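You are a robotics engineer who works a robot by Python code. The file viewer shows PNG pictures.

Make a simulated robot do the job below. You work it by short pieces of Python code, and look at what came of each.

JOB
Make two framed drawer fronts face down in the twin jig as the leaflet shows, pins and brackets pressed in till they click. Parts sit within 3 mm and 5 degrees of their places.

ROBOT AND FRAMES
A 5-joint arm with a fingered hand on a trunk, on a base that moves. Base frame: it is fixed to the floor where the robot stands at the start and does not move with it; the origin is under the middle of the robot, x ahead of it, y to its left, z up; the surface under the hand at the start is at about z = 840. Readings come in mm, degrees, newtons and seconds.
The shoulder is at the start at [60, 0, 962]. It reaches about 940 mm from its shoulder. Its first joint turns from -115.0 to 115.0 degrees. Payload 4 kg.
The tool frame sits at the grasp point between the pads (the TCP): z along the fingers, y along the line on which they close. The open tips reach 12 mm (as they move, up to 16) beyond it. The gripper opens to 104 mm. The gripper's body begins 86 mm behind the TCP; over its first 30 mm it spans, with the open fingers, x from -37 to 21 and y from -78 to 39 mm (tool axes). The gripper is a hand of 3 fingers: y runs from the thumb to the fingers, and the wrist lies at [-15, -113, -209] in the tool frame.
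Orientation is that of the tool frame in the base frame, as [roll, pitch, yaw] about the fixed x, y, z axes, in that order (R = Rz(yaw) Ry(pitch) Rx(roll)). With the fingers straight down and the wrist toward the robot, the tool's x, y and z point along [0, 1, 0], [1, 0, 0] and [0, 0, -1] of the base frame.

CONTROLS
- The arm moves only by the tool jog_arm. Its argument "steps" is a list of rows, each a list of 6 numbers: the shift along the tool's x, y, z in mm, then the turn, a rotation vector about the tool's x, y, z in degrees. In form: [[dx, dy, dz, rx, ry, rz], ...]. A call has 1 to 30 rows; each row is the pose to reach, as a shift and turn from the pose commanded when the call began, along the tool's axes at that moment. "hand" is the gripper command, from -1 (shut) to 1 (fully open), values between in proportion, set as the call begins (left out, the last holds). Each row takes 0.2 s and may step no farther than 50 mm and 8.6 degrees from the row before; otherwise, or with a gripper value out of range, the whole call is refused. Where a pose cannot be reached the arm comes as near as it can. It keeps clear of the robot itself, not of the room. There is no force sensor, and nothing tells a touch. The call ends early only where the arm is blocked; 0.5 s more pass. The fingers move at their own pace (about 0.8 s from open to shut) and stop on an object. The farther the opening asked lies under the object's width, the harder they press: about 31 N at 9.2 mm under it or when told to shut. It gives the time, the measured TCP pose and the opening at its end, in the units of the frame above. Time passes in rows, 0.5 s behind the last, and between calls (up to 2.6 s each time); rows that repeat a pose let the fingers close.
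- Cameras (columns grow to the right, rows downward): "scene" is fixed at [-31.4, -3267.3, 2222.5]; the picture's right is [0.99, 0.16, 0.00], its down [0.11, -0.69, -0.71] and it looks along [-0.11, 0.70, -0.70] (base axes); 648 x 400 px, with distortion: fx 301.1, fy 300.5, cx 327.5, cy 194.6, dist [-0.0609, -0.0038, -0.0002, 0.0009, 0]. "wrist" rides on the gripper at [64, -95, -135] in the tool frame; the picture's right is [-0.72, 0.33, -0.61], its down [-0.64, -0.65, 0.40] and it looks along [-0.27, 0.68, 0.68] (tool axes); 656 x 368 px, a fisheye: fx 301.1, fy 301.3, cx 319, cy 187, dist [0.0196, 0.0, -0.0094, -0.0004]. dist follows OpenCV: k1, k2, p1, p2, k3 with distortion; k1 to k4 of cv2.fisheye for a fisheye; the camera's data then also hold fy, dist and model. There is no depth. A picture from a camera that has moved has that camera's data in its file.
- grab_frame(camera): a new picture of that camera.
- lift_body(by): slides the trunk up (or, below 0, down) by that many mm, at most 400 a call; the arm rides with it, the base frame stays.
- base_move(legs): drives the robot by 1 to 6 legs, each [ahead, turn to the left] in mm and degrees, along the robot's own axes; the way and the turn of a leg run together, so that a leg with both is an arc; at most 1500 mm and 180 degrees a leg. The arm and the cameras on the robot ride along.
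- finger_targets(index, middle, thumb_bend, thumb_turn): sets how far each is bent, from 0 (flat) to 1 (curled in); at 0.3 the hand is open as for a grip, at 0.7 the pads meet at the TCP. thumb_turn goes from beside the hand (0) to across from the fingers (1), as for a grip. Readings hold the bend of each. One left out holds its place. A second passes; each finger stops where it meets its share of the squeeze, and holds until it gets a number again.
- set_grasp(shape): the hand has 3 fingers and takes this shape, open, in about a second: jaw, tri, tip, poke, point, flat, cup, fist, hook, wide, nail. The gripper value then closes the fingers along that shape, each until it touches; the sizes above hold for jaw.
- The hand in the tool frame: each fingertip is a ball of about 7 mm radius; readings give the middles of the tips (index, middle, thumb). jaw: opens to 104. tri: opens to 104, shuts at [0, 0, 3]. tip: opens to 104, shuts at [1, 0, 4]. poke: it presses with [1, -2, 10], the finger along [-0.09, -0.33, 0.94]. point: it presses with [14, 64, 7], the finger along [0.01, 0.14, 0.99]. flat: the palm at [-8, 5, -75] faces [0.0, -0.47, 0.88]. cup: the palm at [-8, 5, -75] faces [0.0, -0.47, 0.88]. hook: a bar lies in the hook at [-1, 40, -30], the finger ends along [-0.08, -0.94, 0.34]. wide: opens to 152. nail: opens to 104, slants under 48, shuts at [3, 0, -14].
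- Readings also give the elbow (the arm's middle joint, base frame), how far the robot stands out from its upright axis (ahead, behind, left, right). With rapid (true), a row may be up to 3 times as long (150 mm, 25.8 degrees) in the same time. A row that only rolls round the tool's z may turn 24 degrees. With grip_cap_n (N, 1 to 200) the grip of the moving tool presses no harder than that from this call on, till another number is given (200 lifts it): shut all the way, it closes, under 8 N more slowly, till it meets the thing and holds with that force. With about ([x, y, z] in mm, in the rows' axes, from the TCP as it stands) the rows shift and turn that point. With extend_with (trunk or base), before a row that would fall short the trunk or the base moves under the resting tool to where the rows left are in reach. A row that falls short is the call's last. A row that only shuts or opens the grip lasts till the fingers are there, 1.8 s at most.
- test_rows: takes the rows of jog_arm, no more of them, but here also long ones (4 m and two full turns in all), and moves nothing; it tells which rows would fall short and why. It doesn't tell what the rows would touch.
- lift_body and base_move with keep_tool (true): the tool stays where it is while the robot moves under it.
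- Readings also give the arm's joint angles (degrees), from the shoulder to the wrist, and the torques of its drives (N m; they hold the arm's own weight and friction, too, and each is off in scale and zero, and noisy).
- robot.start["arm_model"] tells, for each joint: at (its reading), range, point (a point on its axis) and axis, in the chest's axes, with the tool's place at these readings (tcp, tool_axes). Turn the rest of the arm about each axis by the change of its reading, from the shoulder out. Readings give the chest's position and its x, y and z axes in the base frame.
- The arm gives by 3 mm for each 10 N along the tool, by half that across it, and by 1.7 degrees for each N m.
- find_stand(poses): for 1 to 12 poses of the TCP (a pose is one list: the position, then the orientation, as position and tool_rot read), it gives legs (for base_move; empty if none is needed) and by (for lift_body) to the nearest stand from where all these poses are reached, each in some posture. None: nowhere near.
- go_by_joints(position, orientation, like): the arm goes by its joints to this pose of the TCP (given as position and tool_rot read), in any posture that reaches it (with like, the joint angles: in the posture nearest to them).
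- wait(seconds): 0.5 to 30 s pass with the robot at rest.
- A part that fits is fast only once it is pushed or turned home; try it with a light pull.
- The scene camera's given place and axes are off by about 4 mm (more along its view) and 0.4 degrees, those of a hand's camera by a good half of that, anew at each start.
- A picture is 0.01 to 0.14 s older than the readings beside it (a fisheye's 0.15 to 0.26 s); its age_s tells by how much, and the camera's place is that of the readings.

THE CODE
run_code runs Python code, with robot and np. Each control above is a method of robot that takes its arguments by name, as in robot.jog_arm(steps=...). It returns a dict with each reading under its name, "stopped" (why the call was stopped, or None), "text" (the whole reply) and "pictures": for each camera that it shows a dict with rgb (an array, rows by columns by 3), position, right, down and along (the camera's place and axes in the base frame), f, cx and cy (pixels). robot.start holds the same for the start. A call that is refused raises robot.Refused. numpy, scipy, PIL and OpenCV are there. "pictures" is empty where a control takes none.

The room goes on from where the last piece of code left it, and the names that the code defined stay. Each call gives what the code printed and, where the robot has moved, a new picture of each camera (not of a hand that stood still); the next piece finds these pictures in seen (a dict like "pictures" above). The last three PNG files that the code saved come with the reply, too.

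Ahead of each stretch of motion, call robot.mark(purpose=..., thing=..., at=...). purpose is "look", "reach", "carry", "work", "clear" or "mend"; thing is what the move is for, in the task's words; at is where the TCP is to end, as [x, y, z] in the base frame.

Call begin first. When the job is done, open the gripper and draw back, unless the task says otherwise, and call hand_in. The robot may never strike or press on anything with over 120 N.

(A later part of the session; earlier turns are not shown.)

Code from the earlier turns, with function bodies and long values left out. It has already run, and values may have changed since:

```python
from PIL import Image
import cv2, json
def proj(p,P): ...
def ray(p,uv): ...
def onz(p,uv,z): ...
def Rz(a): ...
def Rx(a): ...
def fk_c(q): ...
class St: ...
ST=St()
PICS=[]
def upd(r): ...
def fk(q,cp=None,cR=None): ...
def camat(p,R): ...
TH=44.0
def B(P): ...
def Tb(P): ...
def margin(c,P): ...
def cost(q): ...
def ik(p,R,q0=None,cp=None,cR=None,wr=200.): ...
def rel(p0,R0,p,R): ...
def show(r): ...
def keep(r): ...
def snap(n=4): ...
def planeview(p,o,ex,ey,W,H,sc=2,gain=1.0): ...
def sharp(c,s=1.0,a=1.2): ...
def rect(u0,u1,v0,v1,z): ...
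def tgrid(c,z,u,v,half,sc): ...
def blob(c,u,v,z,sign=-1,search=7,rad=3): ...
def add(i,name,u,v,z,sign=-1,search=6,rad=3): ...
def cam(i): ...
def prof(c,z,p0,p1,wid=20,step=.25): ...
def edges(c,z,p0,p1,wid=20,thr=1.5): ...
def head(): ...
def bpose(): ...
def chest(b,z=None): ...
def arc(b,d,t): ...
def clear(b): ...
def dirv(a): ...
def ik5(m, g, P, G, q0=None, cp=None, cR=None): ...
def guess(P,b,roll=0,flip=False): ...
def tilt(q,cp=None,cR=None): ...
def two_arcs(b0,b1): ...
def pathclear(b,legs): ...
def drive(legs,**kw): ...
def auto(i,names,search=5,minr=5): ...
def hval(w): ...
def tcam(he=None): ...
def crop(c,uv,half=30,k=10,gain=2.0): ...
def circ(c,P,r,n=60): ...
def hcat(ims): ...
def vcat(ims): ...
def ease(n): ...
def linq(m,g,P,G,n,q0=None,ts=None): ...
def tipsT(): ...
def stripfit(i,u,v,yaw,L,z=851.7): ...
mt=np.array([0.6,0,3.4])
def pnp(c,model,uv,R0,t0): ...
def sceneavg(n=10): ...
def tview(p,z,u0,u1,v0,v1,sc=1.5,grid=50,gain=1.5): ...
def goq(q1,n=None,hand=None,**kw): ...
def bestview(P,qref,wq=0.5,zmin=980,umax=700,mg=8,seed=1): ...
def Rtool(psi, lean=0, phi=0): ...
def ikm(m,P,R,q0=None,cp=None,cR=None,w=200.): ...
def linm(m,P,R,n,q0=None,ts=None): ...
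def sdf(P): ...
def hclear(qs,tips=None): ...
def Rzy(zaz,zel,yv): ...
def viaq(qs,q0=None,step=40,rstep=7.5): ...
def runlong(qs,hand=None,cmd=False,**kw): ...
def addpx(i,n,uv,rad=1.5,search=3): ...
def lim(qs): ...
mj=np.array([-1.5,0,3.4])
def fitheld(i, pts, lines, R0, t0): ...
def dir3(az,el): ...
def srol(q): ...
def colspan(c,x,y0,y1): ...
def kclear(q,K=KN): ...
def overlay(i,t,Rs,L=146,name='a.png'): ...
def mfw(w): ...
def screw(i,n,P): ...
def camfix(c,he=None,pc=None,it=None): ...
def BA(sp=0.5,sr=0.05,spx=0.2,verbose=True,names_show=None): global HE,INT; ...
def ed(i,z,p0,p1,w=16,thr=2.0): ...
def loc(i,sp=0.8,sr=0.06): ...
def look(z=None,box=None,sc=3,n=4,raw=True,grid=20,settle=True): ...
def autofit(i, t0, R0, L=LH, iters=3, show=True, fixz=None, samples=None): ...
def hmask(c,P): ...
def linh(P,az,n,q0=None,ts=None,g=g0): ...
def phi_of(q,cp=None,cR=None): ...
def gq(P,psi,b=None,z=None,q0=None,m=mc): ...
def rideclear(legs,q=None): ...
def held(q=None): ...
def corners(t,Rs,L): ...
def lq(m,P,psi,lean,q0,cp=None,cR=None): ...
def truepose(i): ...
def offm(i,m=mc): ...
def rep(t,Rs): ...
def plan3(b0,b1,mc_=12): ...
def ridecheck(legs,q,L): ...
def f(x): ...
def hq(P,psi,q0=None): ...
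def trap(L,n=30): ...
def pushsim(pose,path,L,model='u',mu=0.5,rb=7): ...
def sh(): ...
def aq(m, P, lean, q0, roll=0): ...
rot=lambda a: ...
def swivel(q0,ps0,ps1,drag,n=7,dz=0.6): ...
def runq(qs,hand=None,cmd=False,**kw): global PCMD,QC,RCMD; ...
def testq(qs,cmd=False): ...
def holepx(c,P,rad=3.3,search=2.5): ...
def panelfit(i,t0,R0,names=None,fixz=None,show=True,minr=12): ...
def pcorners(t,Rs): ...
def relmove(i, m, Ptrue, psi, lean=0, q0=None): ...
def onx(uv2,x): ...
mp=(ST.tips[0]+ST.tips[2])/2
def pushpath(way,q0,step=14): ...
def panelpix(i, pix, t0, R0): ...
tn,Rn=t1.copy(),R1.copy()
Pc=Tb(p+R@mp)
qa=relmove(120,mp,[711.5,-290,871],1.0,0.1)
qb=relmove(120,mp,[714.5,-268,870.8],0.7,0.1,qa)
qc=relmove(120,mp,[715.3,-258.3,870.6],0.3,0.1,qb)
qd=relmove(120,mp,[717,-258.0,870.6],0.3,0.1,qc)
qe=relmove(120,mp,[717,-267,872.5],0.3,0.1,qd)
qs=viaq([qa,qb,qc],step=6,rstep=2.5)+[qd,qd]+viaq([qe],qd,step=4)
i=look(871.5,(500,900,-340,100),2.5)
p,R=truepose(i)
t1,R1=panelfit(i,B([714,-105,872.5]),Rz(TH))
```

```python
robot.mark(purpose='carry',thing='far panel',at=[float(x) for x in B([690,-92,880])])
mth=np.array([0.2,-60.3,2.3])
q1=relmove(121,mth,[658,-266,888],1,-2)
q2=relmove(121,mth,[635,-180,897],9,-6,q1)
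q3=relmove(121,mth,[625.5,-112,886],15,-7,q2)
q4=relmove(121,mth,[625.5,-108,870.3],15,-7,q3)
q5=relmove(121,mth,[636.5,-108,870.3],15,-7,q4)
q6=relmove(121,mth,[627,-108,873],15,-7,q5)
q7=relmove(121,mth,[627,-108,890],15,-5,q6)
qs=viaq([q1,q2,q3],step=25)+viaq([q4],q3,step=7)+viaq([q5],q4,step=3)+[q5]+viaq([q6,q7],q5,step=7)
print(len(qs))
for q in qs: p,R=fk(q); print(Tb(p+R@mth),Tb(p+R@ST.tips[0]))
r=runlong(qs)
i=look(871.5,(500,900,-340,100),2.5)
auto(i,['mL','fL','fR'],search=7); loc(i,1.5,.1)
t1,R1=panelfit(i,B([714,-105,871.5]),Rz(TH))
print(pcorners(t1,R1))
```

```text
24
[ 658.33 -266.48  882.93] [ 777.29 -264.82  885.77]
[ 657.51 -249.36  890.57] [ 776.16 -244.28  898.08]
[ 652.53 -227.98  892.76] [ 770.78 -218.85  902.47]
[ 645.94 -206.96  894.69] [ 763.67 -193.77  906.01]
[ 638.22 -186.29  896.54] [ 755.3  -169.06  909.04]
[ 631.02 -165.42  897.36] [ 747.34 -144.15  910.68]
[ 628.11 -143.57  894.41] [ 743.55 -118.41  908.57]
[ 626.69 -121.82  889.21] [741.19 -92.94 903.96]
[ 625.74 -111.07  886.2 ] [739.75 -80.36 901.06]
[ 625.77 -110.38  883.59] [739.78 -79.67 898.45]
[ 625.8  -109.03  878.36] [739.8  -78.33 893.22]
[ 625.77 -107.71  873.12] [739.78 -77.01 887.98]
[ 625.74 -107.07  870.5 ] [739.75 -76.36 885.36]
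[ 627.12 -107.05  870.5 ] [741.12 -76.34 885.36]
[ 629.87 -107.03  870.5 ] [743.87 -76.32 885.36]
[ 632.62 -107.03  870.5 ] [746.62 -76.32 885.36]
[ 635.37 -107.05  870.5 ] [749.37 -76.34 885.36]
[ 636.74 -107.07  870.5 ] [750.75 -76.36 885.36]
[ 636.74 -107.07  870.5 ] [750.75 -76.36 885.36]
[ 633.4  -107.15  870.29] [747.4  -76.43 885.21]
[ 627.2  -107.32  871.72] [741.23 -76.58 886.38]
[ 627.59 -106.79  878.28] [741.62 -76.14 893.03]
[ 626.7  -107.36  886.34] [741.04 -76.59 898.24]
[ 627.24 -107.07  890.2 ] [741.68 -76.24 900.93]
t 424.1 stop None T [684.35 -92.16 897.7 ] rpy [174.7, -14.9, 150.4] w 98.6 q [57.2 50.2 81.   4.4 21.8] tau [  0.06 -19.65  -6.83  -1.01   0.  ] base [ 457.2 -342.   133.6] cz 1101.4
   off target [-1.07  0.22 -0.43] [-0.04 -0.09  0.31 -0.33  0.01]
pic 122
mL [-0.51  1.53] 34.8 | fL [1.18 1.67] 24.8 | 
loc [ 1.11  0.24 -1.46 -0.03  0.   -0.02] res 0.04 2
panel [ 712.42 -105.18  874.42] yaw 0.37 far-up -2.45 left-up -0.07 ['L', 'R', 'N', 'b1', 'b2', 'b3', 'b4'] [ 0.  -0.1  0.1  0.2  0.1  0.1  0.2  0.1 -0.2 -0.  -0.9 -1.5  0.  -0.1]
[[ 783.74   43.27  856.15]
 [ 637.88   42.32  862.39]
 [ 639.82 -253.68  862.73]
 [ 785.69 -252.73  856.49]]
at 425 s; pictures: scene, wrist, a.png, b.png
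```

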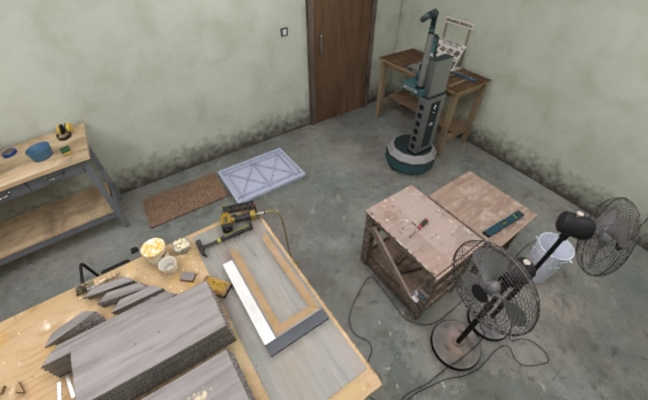

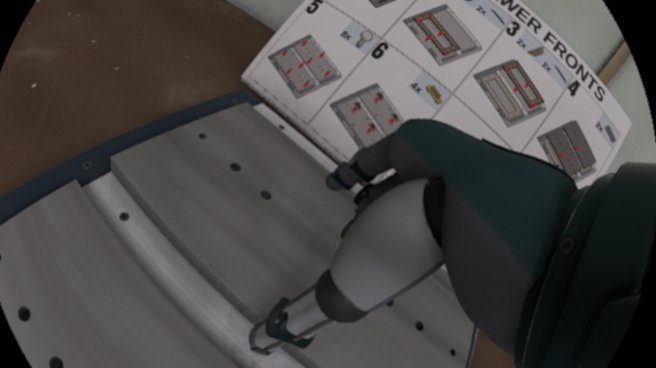

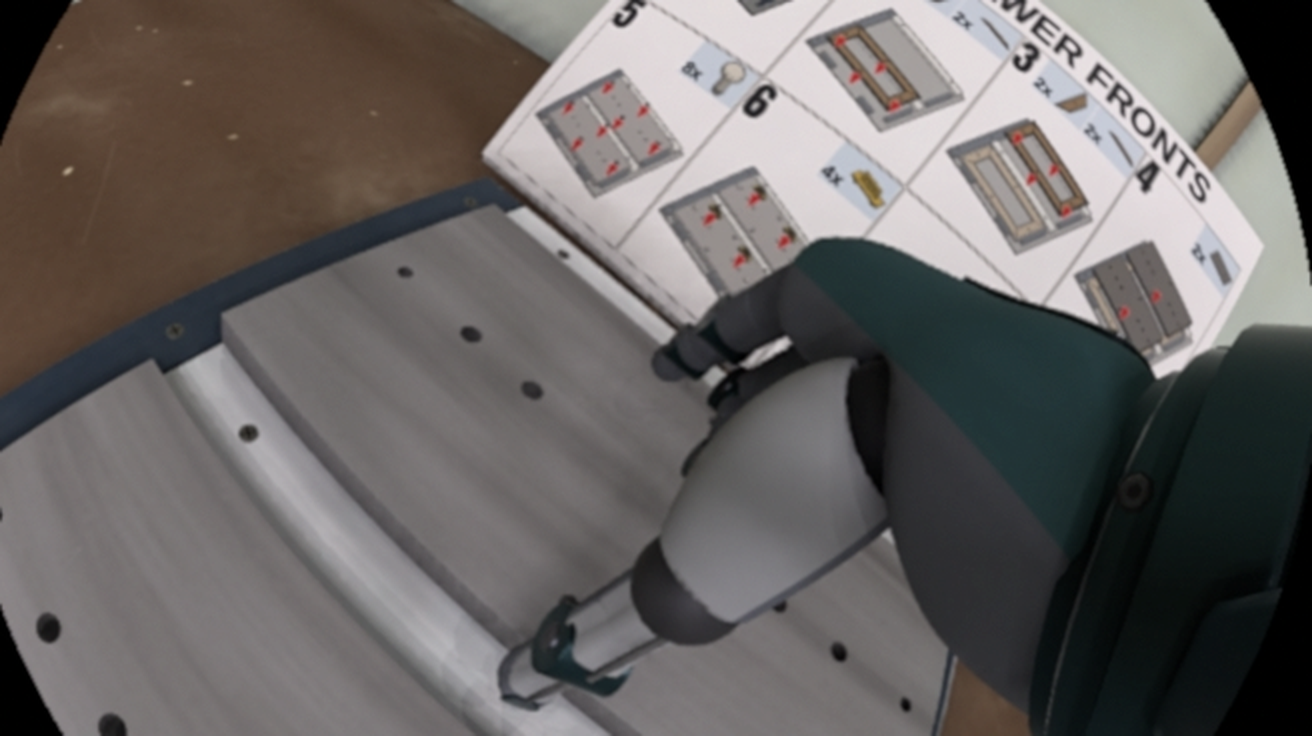

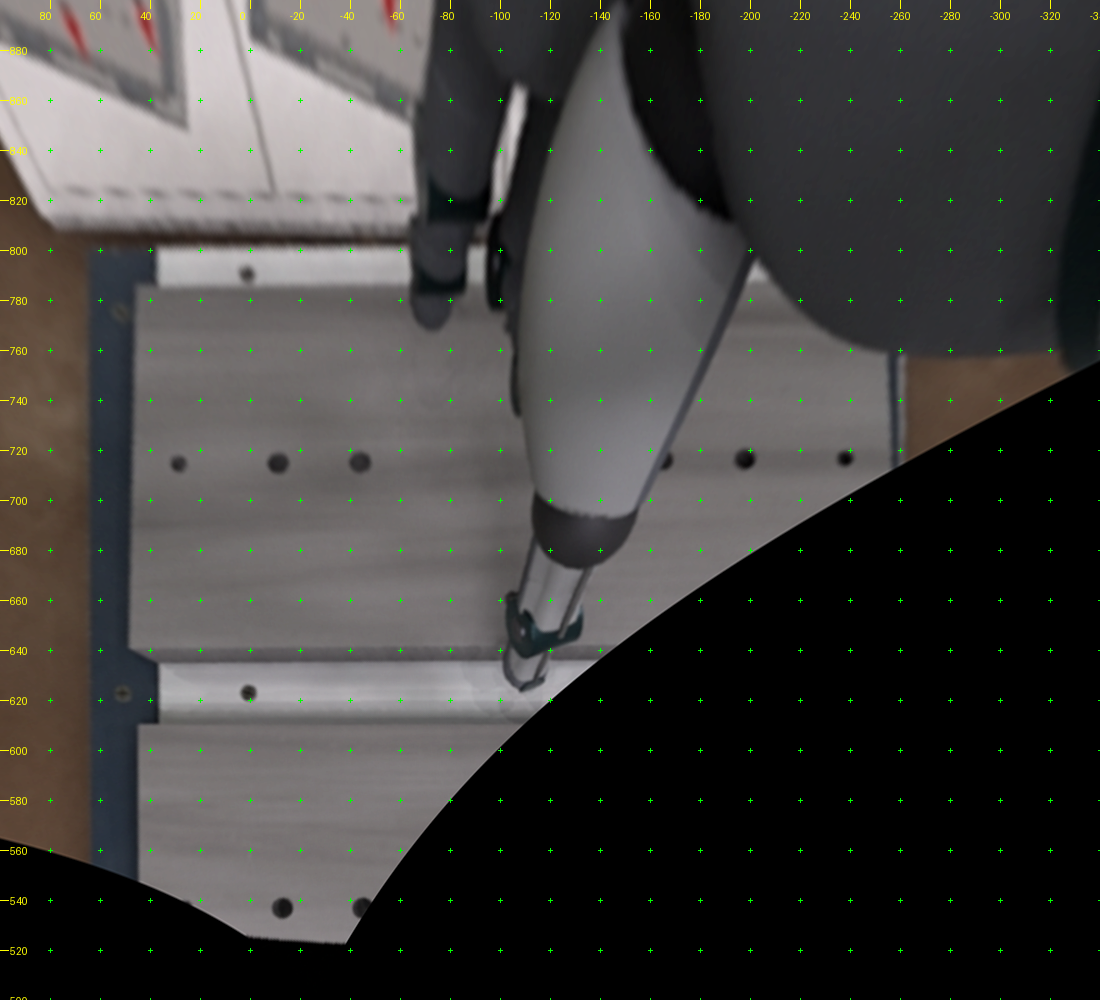

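```python
robot.mark(purpose='carry',thing='far panel',at=[float(x) for x in B([697,-70,878])])
q4=relmove(122,mth,[627,-92,872],15,-7)
q45=relmove(122,mth,[631,-88,870.3],15,-7,q4)
q5=relmove(122,mth,[640,-88,870.3],15,-7,q45)
qs=viaq([q4,q45],step=7)+viaq([q5],q45,step=3)
r=runq(qs)
i=look(871.5,(500,900,-340,100),2.5)
auto(i,['mL','fL','fR'],search=7); loc(i,1.5,.1)
print(ST.tips,tipsT()); p,R=truepose(i); print(Tb(p+ST.tips@R.T))
t1,R1=panelfit(i,B([714,-105,872.5]),Rz(TH))
print(pcorners(t1,R1))
```

```text
t 427.0 stop None T [696.68 -73.34 881.1 ] rpy [172.6, -16.5, 151.2] w 103.9 q [56.5 54.8 76.5  2.  22.9] tau [  1.   -20.57  -7.85  -1.41   0.  ] base [ 457.2 -342.   133.6] cz 1101.4
   off target [-0.7   0.1   0.36] [-0.01 -0.09  0.2  -0.18  0.36]
pic 123
mL [-0.63  0.44] 36.1 | fL [0.5 0.8] 19.2 | 
loc [ 0.6   0.59 -0.74 -0.03  0.02 -0.06] res 0.08 2
[[  0.2  58.7   1.9]
 [ -9.1  -3.7 -46.7]
 [  1.2 -61.4   0.7]] [[753.19 -56.6  886.8 ]
 [693.96 -96.01 922.59]
 [637.72 -86.77 873.26]]
[[753.52 -57.27 885.8 ]
 [694.21 -96.5  921.65]
 [637.96 -87.14 872.36]]
panel [ 714.34 -105.24  871.25] yaw 0.14 far-up 0.00 left-up 0.17 ['L', 'b1', 'b2', 'b3', 'b4'] [-0.  -0.   0.   0.1 -0.1 -0.1  0.1  0.1 -0.  -0.1]
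[[ 786.98   42.98  856.68]
 [ 640.98   42.63  856.68]
 [ 641.7  -253.37  855.81]
 [ 787.7  -253.02  855.81]]
at 427 s; pictures: scene, wrist, a.png, b.png
```

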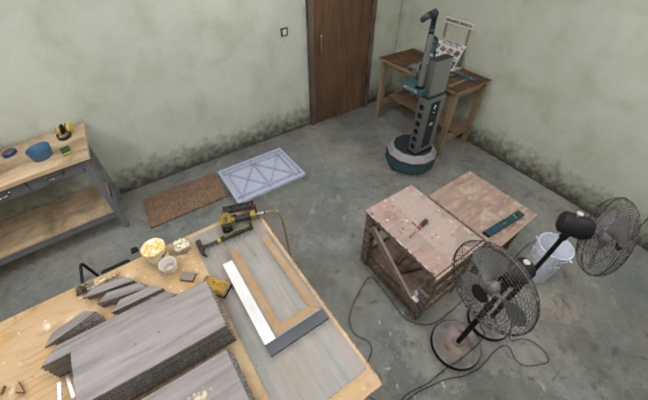

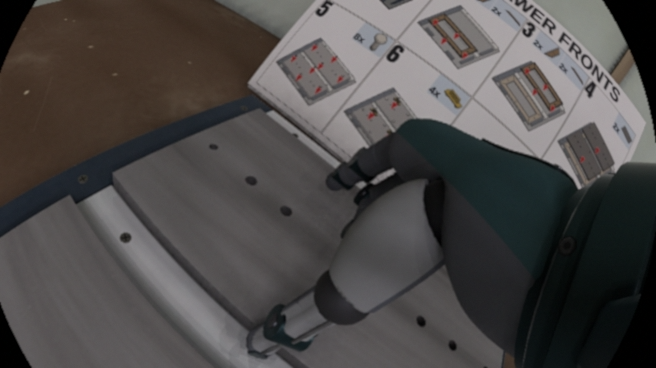

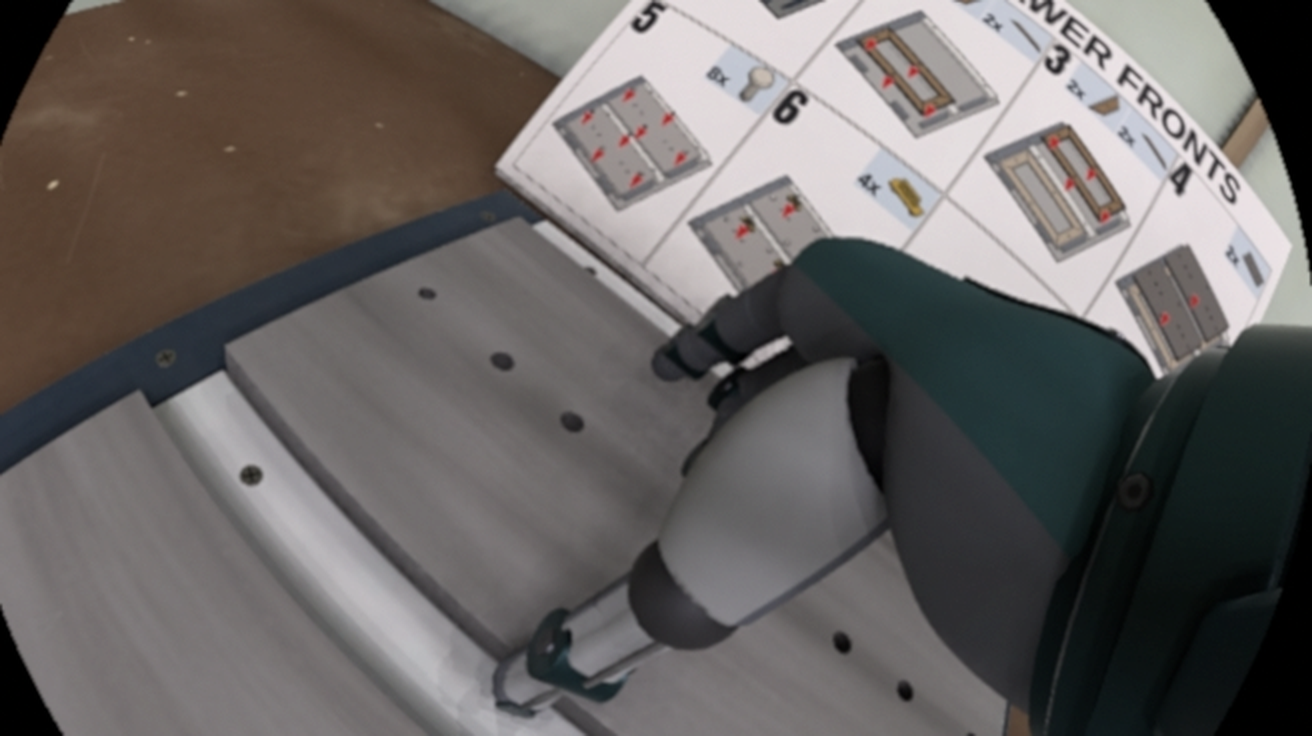

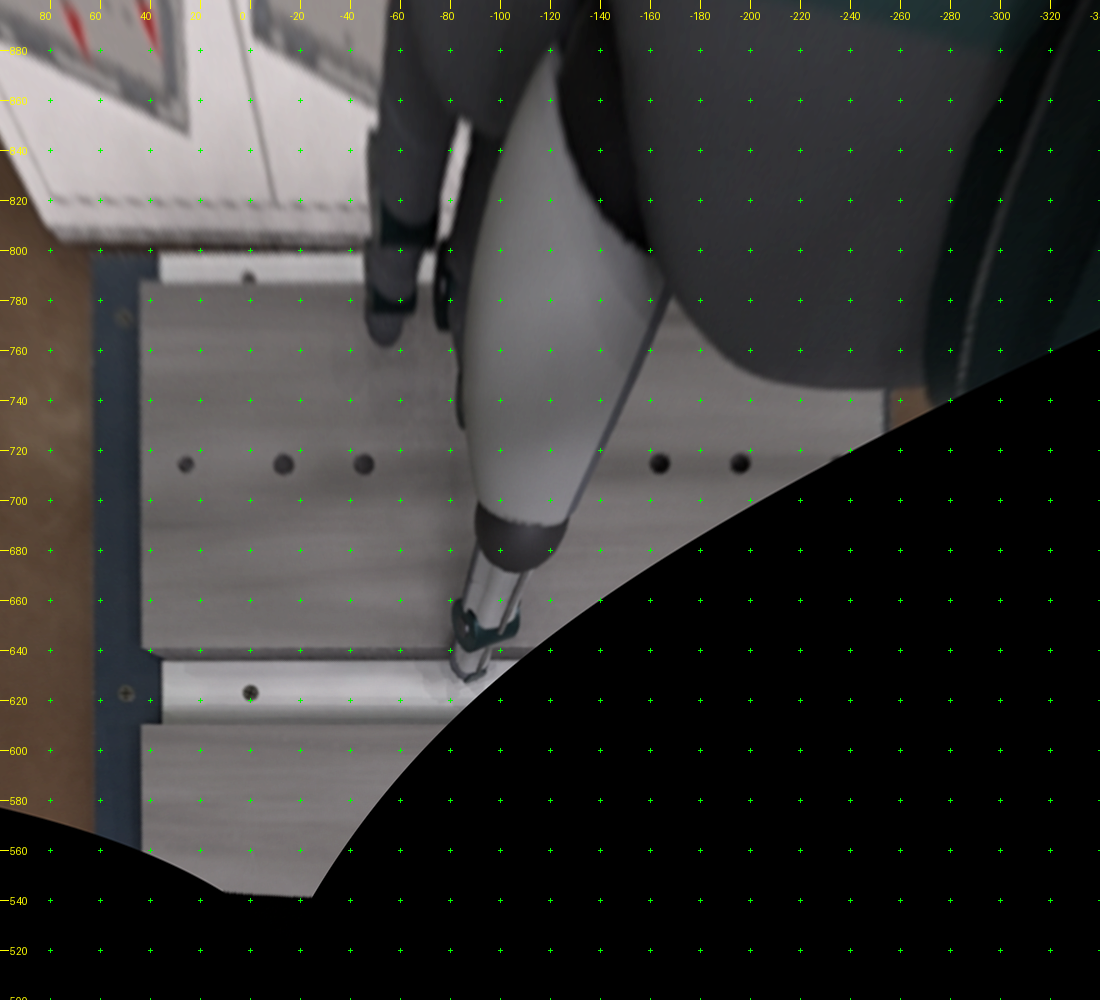

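```python
tf,Rf=t1.copy(),R1.copy()
c=cam(119)
a,_=crop(c,(300,55),55,8,1.6)
c2=cam(123); b,_=crop(c2,(378,40),22,10,1.4); b2,_=crop(c2,(452,98),22,10,1.4)
im=Image.new('RGB',(1320,880)); im.paste(a,(0,0)); im.paste(b,(880,0)); im.paste(b2,(880,440)); im.save('a.png')
for k in list(range(92,110)):
    c=cam(k); P=B([812,-470,880]); print(k,Tb(c['position']).round(0),proj(c,P).round(0),round(np.linalg.norm(P-c['position'])))
```

```text
92 [683.  19. 985.] [446. 291.] 517
93 [860. 283. 986.] [552. 469.] 762
94 [825. 277. 989.] [666. 162.] 755
95 [ 686. -125. 1019.] [355.  58.] 393
96 [ 688. -126. 1008.] [356.  49.] 387
97 [ 693. -124. 1000.] [371.  91.] 385
98 [867. 437. 984.] [-10000. -10000.] 915
99 [ 662.   69. 1017.] [446.  42.] 576
100 [ 658.   69. 1004.] [445.  37.] 574
101 [ 661.   83. 1027.] [455.   8.] 592
102 [ 721.  100. 1030.] [521.  54.] 596
103 [ 533.  128. 1060.] [469. 154.] 685
104 [ 407. -424. 1060.] [357.  71.] 446
105 [ 411. -421. 1015.] [380.  55.] 426
106 [ 409. -423.  999.] [389.  45.] 423
107 [ 432. -421. 1000.] [388.  50.] 401
108 [ 427. -554.  993.] [312. -50.] 410
109 [ 427. -554.  993.] [312. -50.] 410
at 427 s; pictures: a.png
```

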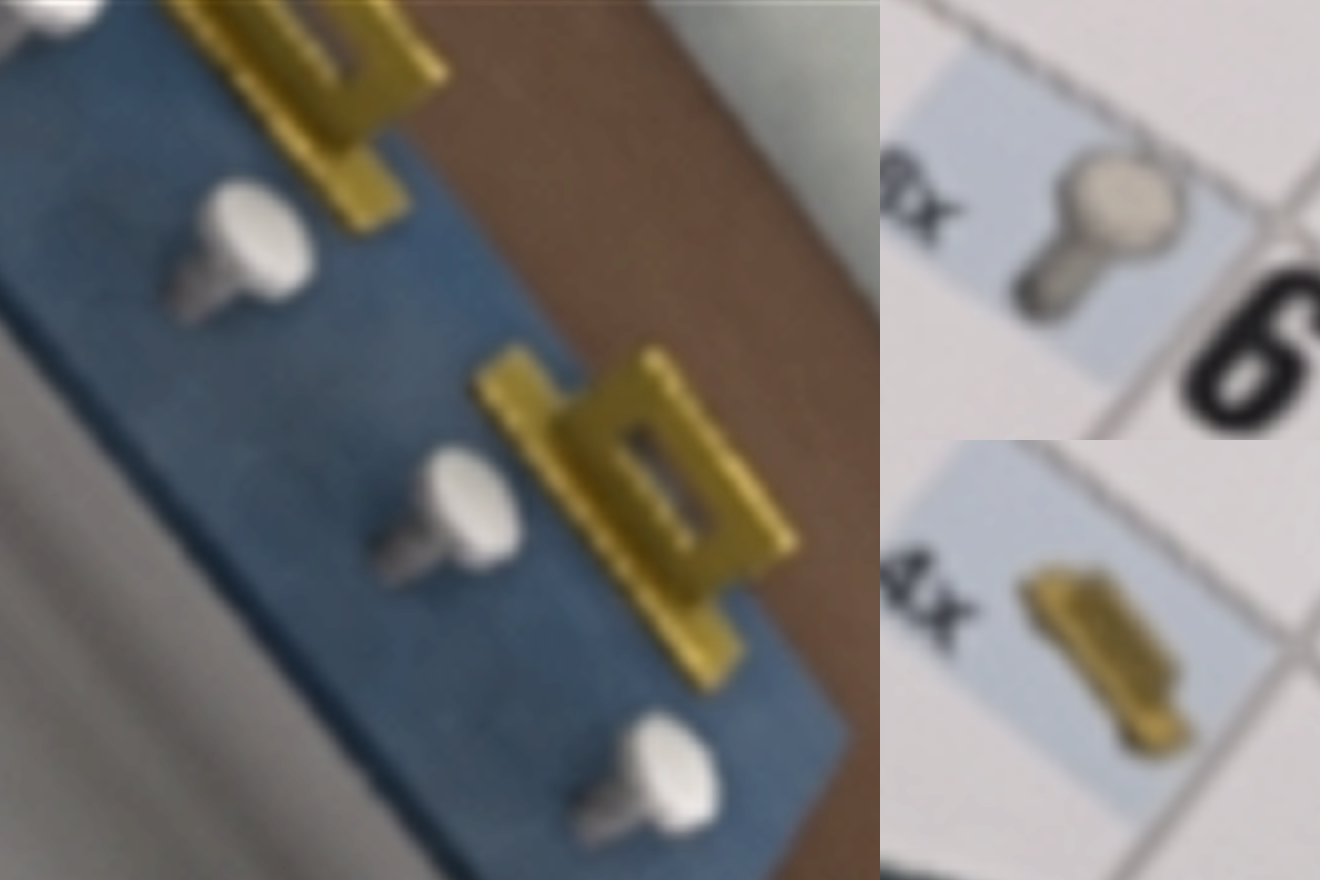

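```python
ims=[]
for k in (96,104,110,113,118,119):
    c=cam(k); ims.append(tview(c,880,770,900,-640,-300,3.6,grid=20))
W,H=ims[0].size
im=Image.new('RGB',(W,H*3)); 
for j in range(3): im.paste(ims[j],(0,H*j))
im.save('a.png'); im=Image.new('RGB',(W,H*3))
for j in range(3): im.paste(ims[3+j],(0,H*j))
im.save('b.png')
```

```text
at 427 s; pictures: a.png, b.png
```

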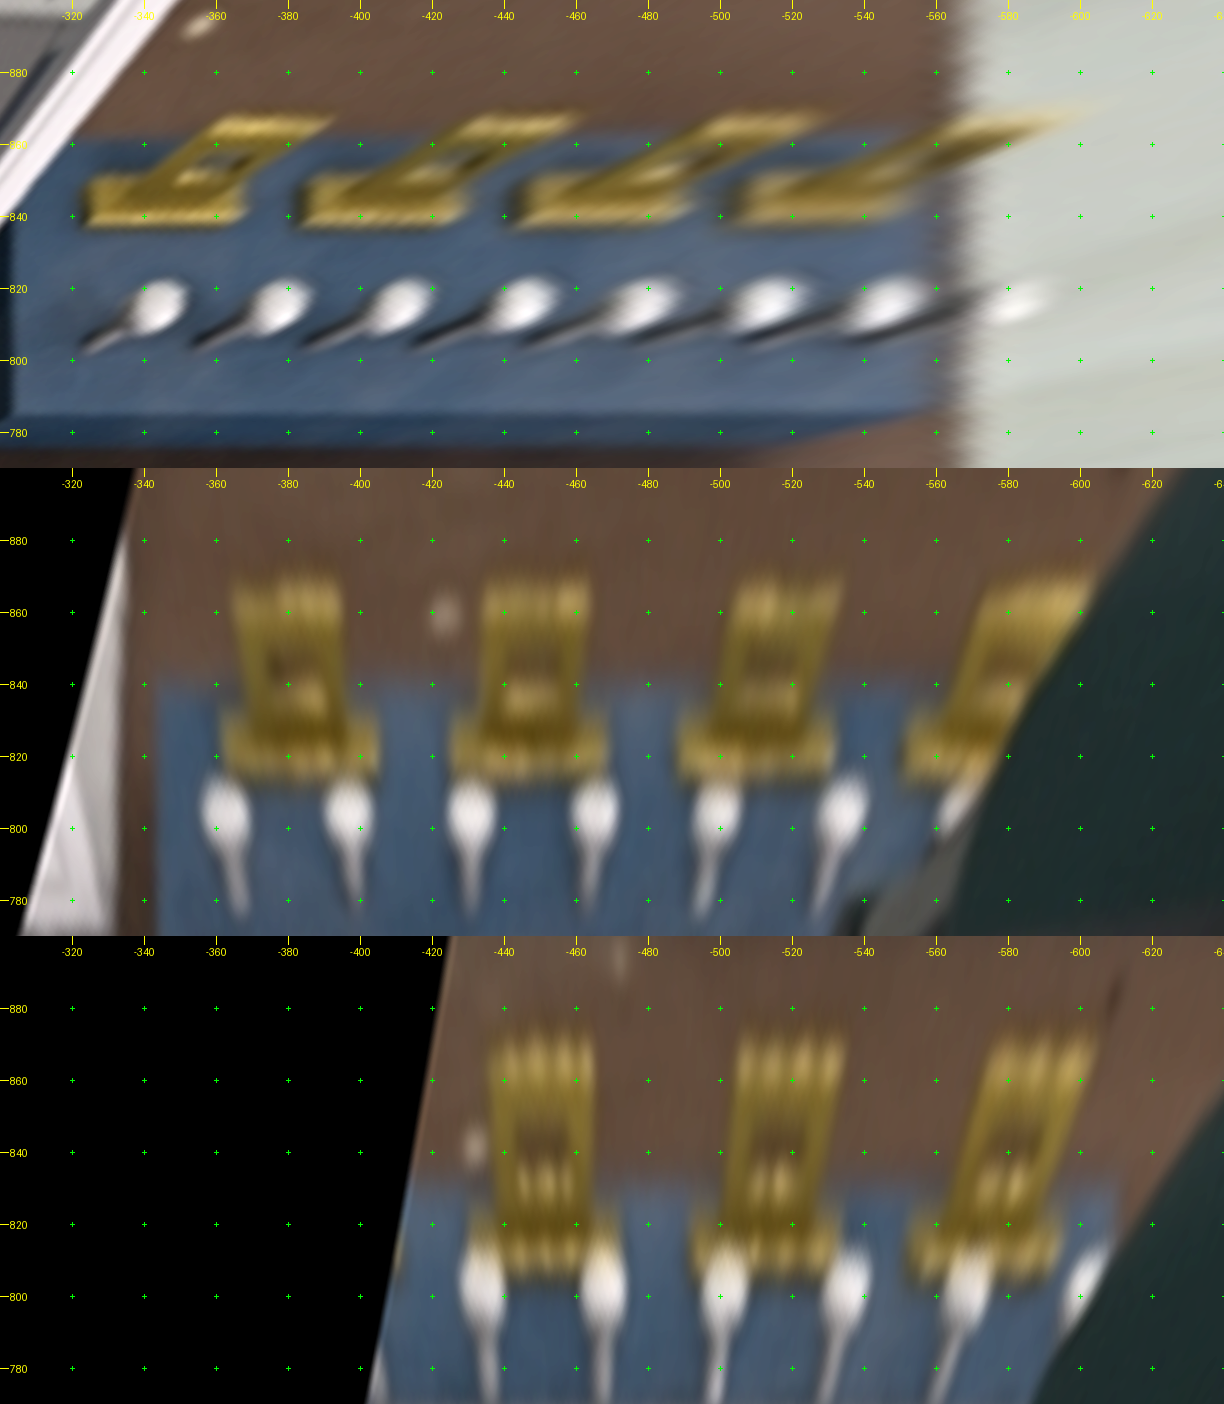

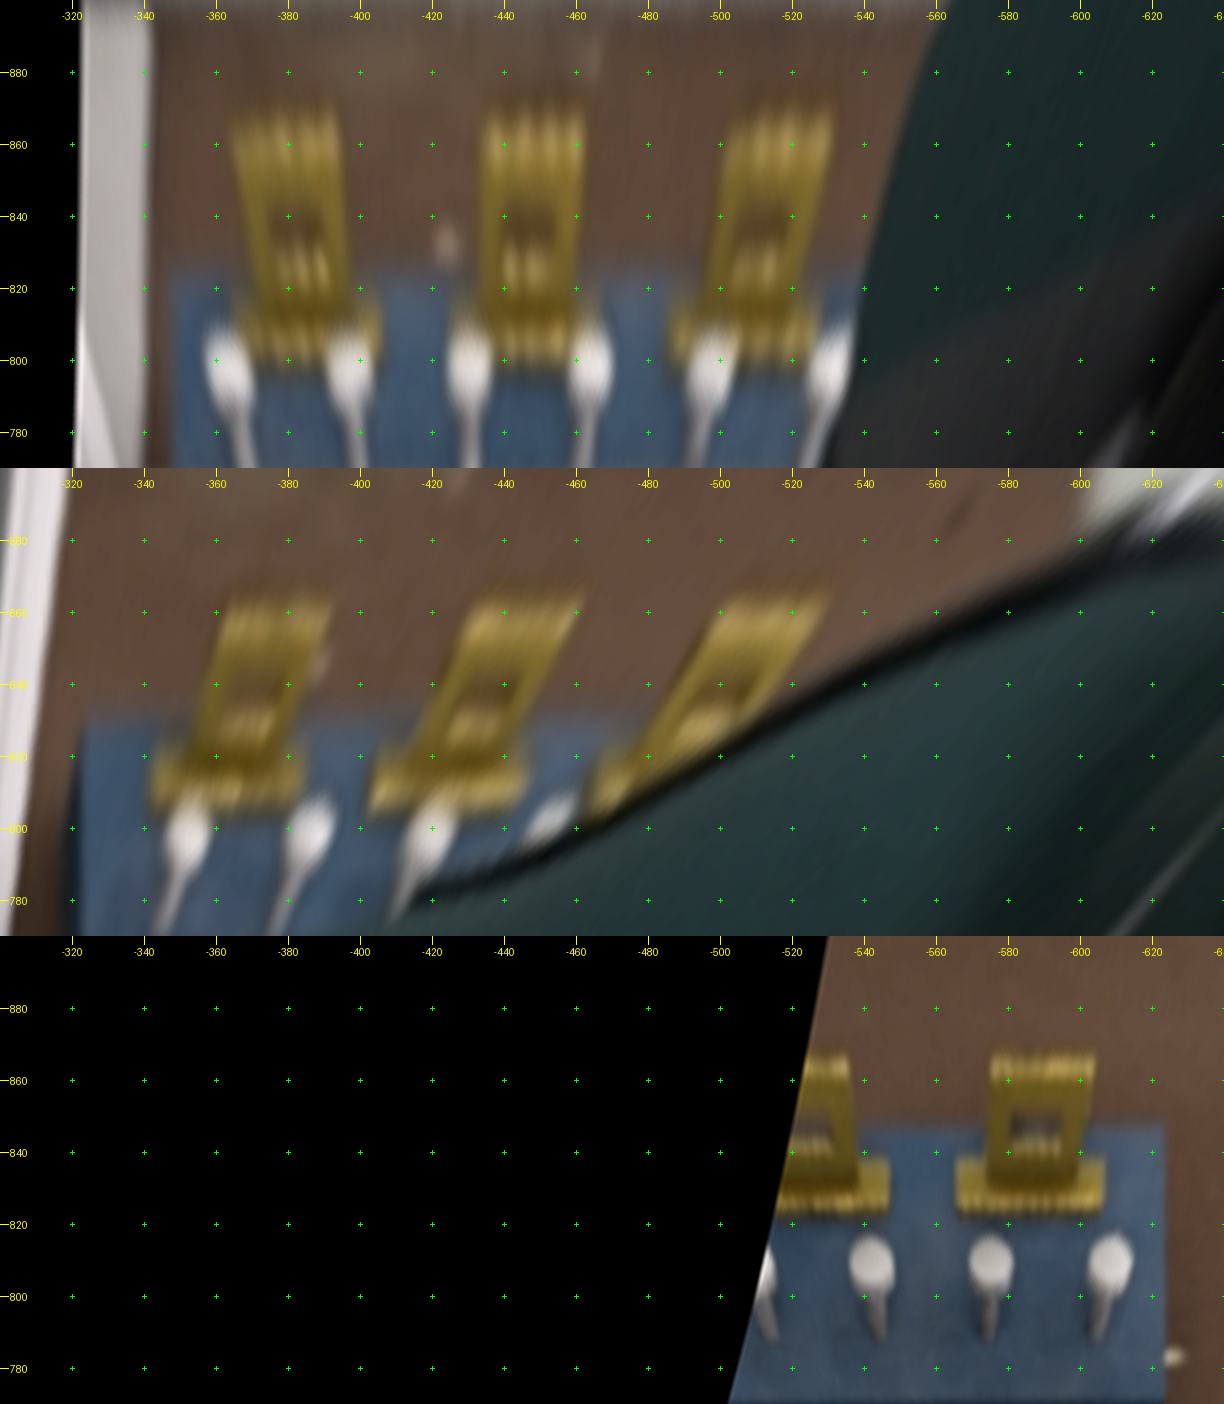

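```python
def headblob(c,P,search=6,hr=6.):
    # centre of the bright top of a pin head, near table point P (z fixed)
    sc=4; im,U,V,uv=tgrid(c,P[2],P[0],P[1],search+3*hr,sc)
    m=proj(c,B(P))
    if not(6<m[0]<650 and 6<m[1]<362): return None
    g=im.min(2).astype(np.float32); I,J=np.mgrid[:len(U),:len(V)]; k=int((hr+3)*sc); y,x=np.mgrid[-k:k+1,-k:k+1]; rr=np.hypot(x,y)/sc
    K=np.clip(hr+.5-rr,0,1); K=K/K.sum(); K2=((rr>hr+.5)&(rr<hr+3)).astype(float); K=K-K2/K2.sum()
    d=cv2.filter2D(g,-1,K.astype(np.float32)); e=int(3*hr*sc); dd=d[e:-e,e:-e]; i,j=np.unravel_index(dd.argmax(),dd.shape); i+=e;j+=e
    w=np.maximum(d-.8*d[i,j],0); w[np.hypot(I-i,J-j)>3*sc]=0
    uu=(w.sum(1)@U)/w.sum(); vv=(w.sum(0)@V)/w.sum()
    return proj(c,B([uu,vv,P[2]])),np.array([uu,vv]),float(d[i,j])
def tri(obs):
    A=np.zeros((3,3));b=np.zeros(3)
    for c,uv in obs:
        d=ray(c,uv); d=d/np.linalg.norm(d); M=np.eye(3)-np.outer(d,d); A+=M; b+=M@np.array(c['position'])
    X=np.linalg.solve(A,b); return X,[np.linalg.norm(proj(c,X)-uv).round(1) for c,uv in obs]
print(ray(cam(119),np.array([300.,50])))
PIN=[]
for n in range(8):
    obs=[];ks=[]
    for k in (95,96,97,104,105,106,107,110,112,113,114,115,116,117,118,119):
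        c=cam(k); b=headblob(c,[820,-356-36*n,874.],7)
        if b is not None and b[2]>25: obs.append((c,b[0])); ks.append(k)
    X,res=tri(obs); obs=[o for o,r_ in zip(obs,res) if r_<2.5]; X,res=tri(obs); PIN.append(Tb(X)); print(n,Tb(X),len(obs),max(res))
```

```text
[[ 0.64  0.6  -0.48]]
0 [ 823.92 -359.75  870.88] 8 1.7
1 [ 824.26 -395.99  871.17] 11 1.3
2 [ 824.38 -432.11  870.82] 14 1.4
3 [ 824.68 -468.11  871.1 ] 13 1.5
4 [ 824.31 -504.15  871.11] 12 1.1
5 [ 824.77 -540.14  871.34] 13 1.4
6 [ 824.68 -575.74  871.33] 12 2.0
7 [ 828.16 -612.    870.5 ] 4 1.6
at 427 s; pictures: none, as the robot has not moved
```

```python
c=cam(119)
f=lambda x,y: np.array([300-55+(x+.5)/8,55-55+(y+.5)/8])
def onu(c,uv,u):
    d=Tb(ray(c,uv)[0]); o=Tb(c['position']); return o+d*(u-o[0])/d[0]
for nm,xy in dict(h7=(672,772),h6=(474,505),h5=(262,238),s7=(594,820),s6=(395,560),s5=(188,295)).items(): print(nm,onu(c,f(*xy),824.5))
for nm,xy in dict(tabL=(652,348),tabR=(798,542),tabLb=(555,420),tabRb=(690,600)).items(): print(nm,onu(c,f(*xy),864.5 if 'b' not in nm[3:] else 862))
for z in (857,859,861):
  print(z,[Tb(onz(c,f(*xy),z)).round(1) for xy in [(470,382),(518,345),(706,693),(746,652),(848,738),(440,860)]])
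```

```text
h7 [ 824.5  -611.85  870.93]
h6 [ 824.5  -576.44  871.18]
h5 [ 824.5  -540.85  870.86]
s7 [ 824.5  -612.15  859.46]
s6 [ 824.5  -576.42  859.47]
s5 [ 824.5  -540.41  859.69]
tabL [ 864.5  -575.29  880.05]
tabR [ 864.5  -603.82  880.59]
tabLb [ 862.   -575.77  865.62]
tabRb [ 862.   -602.72  865.77]
857 [array([[ 867.1, -566.3,  857. ]]), array([[ 883.4, -566.2,  857. ]]), array([[ 867.8, -614.7,  857. ]]), array([[ 883.6, -615.7,  857. ]]), array([[ 893.6, -634.9,  857. ]]), array([[ 800.4, -602.3,  857. ]])]
859 [array([[ 863.3, -566.2,  859. ]]), array([[ 879.4, -566.2,  859. ]]), array([[ 864. , -613.9,  859. ]]), array([[ 879.6, -614.9,  859. ]]), array([[ 889.5, -633.8,  859. ]]), array([[ 797.5, -601.8,  859. ]])]
861 [array([[ 859.5, -566.2,  861. ]]), array([[ 875.4, -566.1,  861. ]]), array([[ 860.2, -613.2,  861. ]]), array([[ 875.5, -614.2,  861. ]]), array([[ 885.3, -632.8,  861. ]]), array([[ 794.7, -601.2,  861. ]])]
at 427 s; pictures: none, as the robot has not moved
```

```python
print(mj,mt)
robot.mark(purpose='clear',thing='far panel',at=[float(x) for x in B([700,-130,925])])
q6=relmove(123,mth,[632,-88,876],15,-7)
q7=relmove(123,mth,[636,-100,900],15,-5,q6)
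mpin=np.array([-2.5,-1.,4.])
q8=aq(mpin,[705,-135,925],0,q7,0); print(q7,q8)
r=runq(viaq([q6,q7,q8],step=18))
r=upd(robot.set_grasp(shape='jaw')); print(ST.tips)
```

```text
[-1.5  0.   3.4] [0.6 0.  3.4]
[57.14 50.98 77.35  7.31 21.9 ] [59.84 49.61 72.13 21.27  0.  ]
t 429.4 stop None T [ 705.21 -132.03  927.1 ] rpy [-179.8, 0.2, 164.3] w 99.4 q [59.8 49.9 71.7 21.6 -0.4] tau [  0.07 -20.28  -7.46  -0.93   0.05] base [ 457.2 -342.   133.6] cz 1101.4
   off target [ 0.86  0.64 -1.36] [-0.04  0.29 -0.43  0.33 -0.4 ]
[[  6.2  57.5   3.2]
 [-10.7  53.5   4.6]
 [ -0.3 -58.8   2.1]]
at 430 s; pictures: scene, wrist
```

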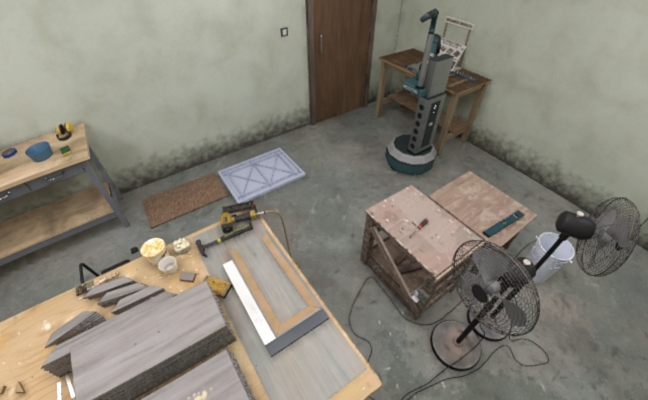

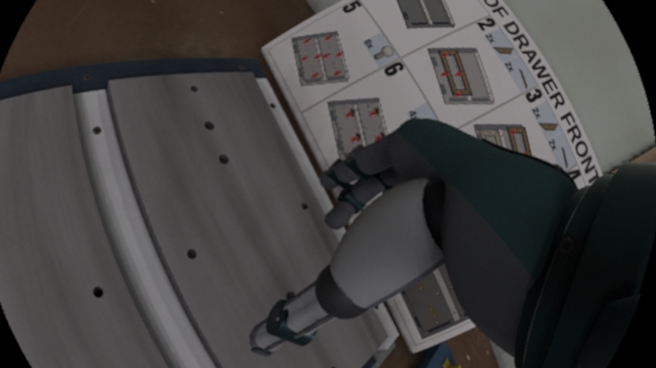

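```python
i=look(None,raw=False,settle=False)
auto(i,['mL','fL','fR','mR'],search=5); loc(i,1.5,.1)
tf,Rf=panelfit(i,tf,Rf); _=panelfit(i,tn,Rn)
PINS=[np.array([824.5,-360-36*n,870.9]) for n in range(8)]
robot.mark(purpose='reach',thing='pin',at=[float(x) for x in B(PINS[7]+[0,0,25])])
qa=aq(mpin,[770,-380,935],0,ST.q); qb=aq(mpin,[820,-590,915],0,qa); qc=aq(mpin,PINS[7]+[0,0,25],0,qb); print(qc)
qs=viaq([qa,qb,qc],step=40); print(len(qs))
r=runq(qs,hand=hval(26))
i=look(870.9,(760,900,-660,-460),5)
print(ST.tips,tipsT()); p,R=truepose(i); print(Tb(p+ST.tips@R.T))
for n in range(3,8): print(n,headblob(cam(i),PINS[n],4))
```

```text
pic 124
mL [-1.41  0.58] 38.6 | fL [-1.49  0.53] 27.8 | 
loc [ 1.31  0.51  0.01  0.01 -0.02 -0.01] res 0.02 2
panel [ 714.71 -105.3   871.04] yaw 0.17 far-up 0.15 left-up 0.23 ['L', 'F', 'N', 'b1', 'b2', 'b3'] [ 0.2  0.1 -0.4 -0.4 -0.   0.1  0.  -0.  -0.  -0.2  0.1  0.1]
panel [ 538.07 -105.45  871.08] yaw 0.07 far-up 0.19 left-up -0.05 ['F'] [-0.  0.]
[99.16 56.86 63.39 22.73  0.  ]
14
t 433.6 stop None T [ 826.7  -609.83  899.  ] rpy [-179.7, -0.2, 124.4] w 26.1 q [99.1 57.2 62.9 23.3  0.2] tau [  0.11 -21.05  -7.54  -0.88   0.01] base [ 457.2 -342.   133.6] cz 1101.4
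   off target [ 0.08  0.79 -1.76] [-0.06  0.34 -0.49  0.57  0.2 ]
pic 125
[[  5.5  19.9   3.6]
 [-10.7  20.6   4.2]
 [ -0.2 -19.7   3.2]] [[ 846.87 -606.89  895.45]
 [ 844.89 -622.99  894.83]
 [ 806.88 -605.98  895.99]]
[[ 846.62 -608.    897.36]
 [ 844.58 -624.08  896.73]
 [ 806.63 -606.95  897.82]]
3 (array([ 89.78, 139.15]), array([ 825.61, -467.  ]), 76.89514923095703)
4 (array([136.86, 171.21]), array([ 825.77, -503.15]), 81.40708923339844)
5 (array([187.01, 203.23]), array([ 825.66, -539.19]), 80.41927337646484)
6 (array([237.2 , 232.25]), array([ 825.96, -575.24]), 80.46467590332031)
7 (array([283.74, 256.42]), array([ 826.85, -611.07]), 59.24000549316406)
at 434 s; pictures: scene, wrist, a.png, b.png
```

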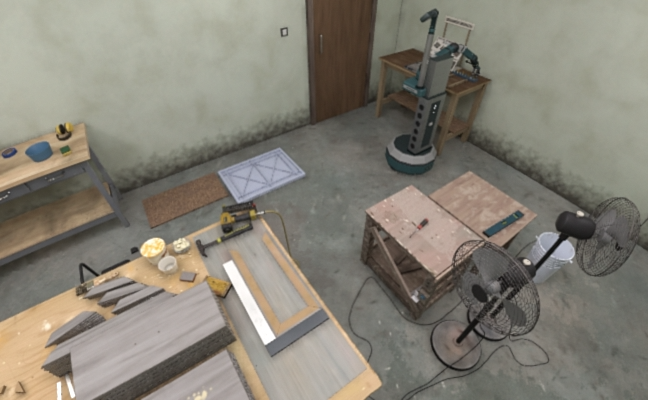

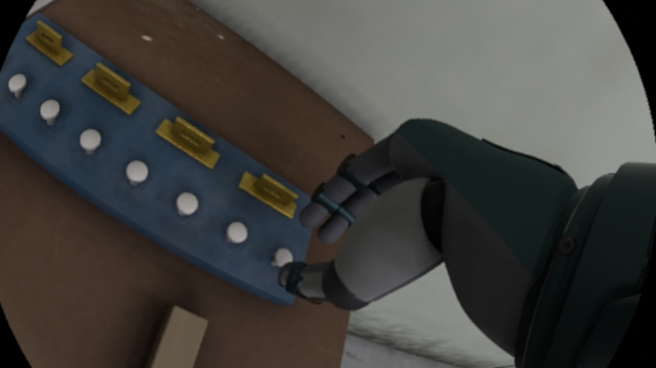

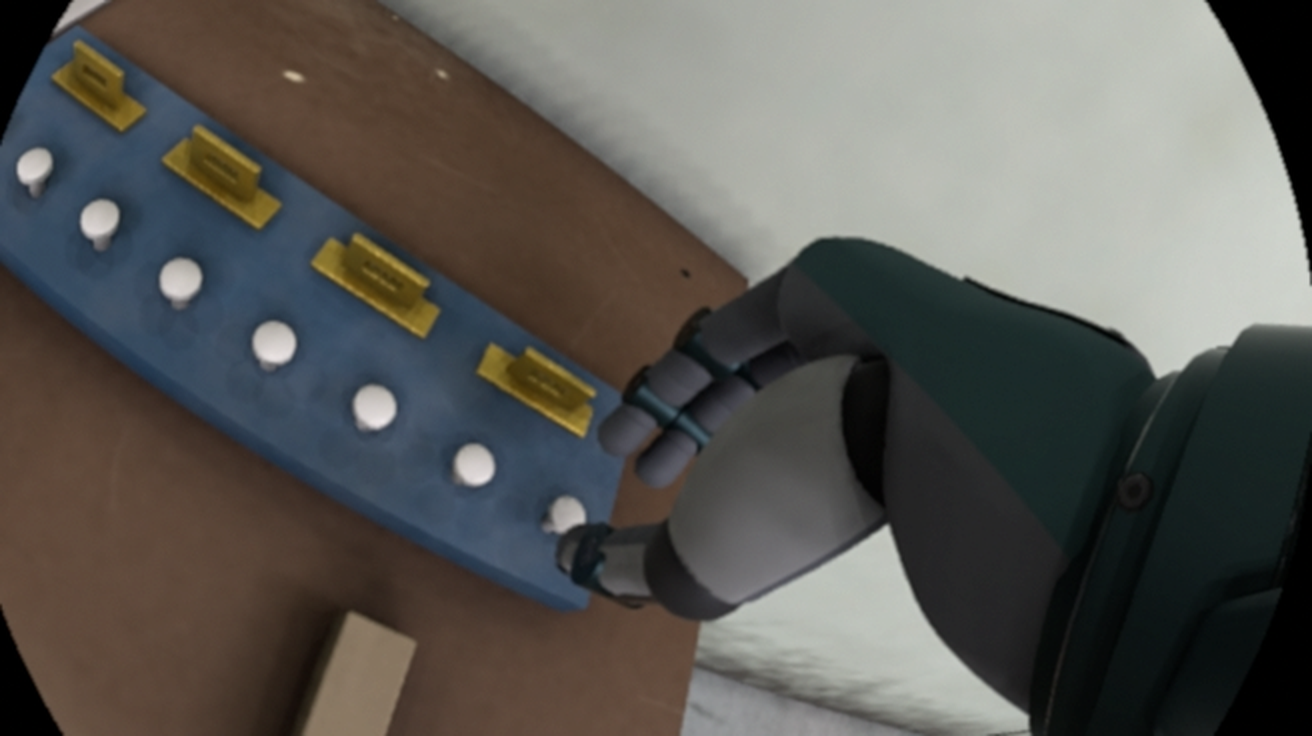

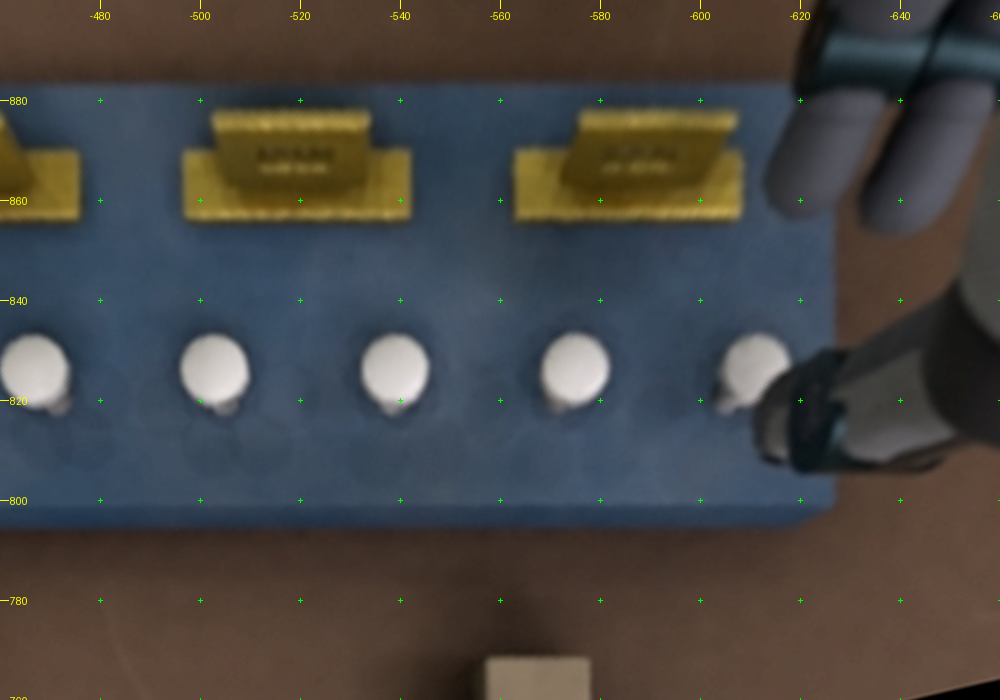

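```python
mpin=np.array([-2.6,1.0,3.8])
def amove(i,m,Ptrue,lean=0,q0=None,roll=0):
    p,R=truepose(i); p0,R0=fk(PICS[i]['q']); d=Tb(p+R@m-p0-R0@m)
    return aq(m,np.array(Ptrue,float)-d,lean,ST.q if q0 is None else q0,roll)
p,R=truepose(125); print(Tb(R[:,2]),Tb(fk(ST.q)[1][:,2]))
G=np.array([825.9,-611.2,869.5])
robot.mark(purpose='reach',thing='pin',at=[float(x) for x in B(G)])
q1=amove(125,mpin,G)
r=runq(viaq([q1],step=9))
i=look(870.9,(760,900,-660,-460),5,raw=False)
p,R=truepose(i); print(Tb(p+ST.tips@R.T),Tb(p+R@mpin))
for n in range(3,7): print(n,headblob(cam(i),PINS[n],4))
a,_=crop(PICS[i],(295,258),45,10,1.8); a.save('a.png')
```

```text
[-0.  0. -1.] [-0.  0. -1.]
t 436.1 stop None T [ 825.49 -609.35  871.6 ] rpy [179.9, -0.1, 124.7] w 26.1 q [99.  59.1 64.1 19.6  0.1] tau [ -0.79 -20.98  -7.5   -0.84   0.06] base [ 457.2 -342.   133.6] cz 1101.4
   off target [-0.83  0.03  0.43] [ 0.02 -0.28  0.56 -0.47  0.1 ]
pic 126
[[ 845.44 -604.96  868.14]
 [ 843.49 -621.06  867.47]
 [ 805.44 -604.11  868.38]] [ 825.47 -609.86  867.84]
3 (array([ 95.71, 110.99]), array([ 824.4 , -466.81]), 77.50751495361328)
4 (array([148.35, 147.38]), array([ 824.52, -502.54]), 76.84580993652344)
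5 (array([205.  , 184.19]), array([ 824.6 , -538.13]), 80.17724609375)
6 (array([260.43, 217.95]), array([ 824.76, -573.55]), 77.28990173339844)
at 437 s; pictures: scene, wrist, b.png, a.png
```

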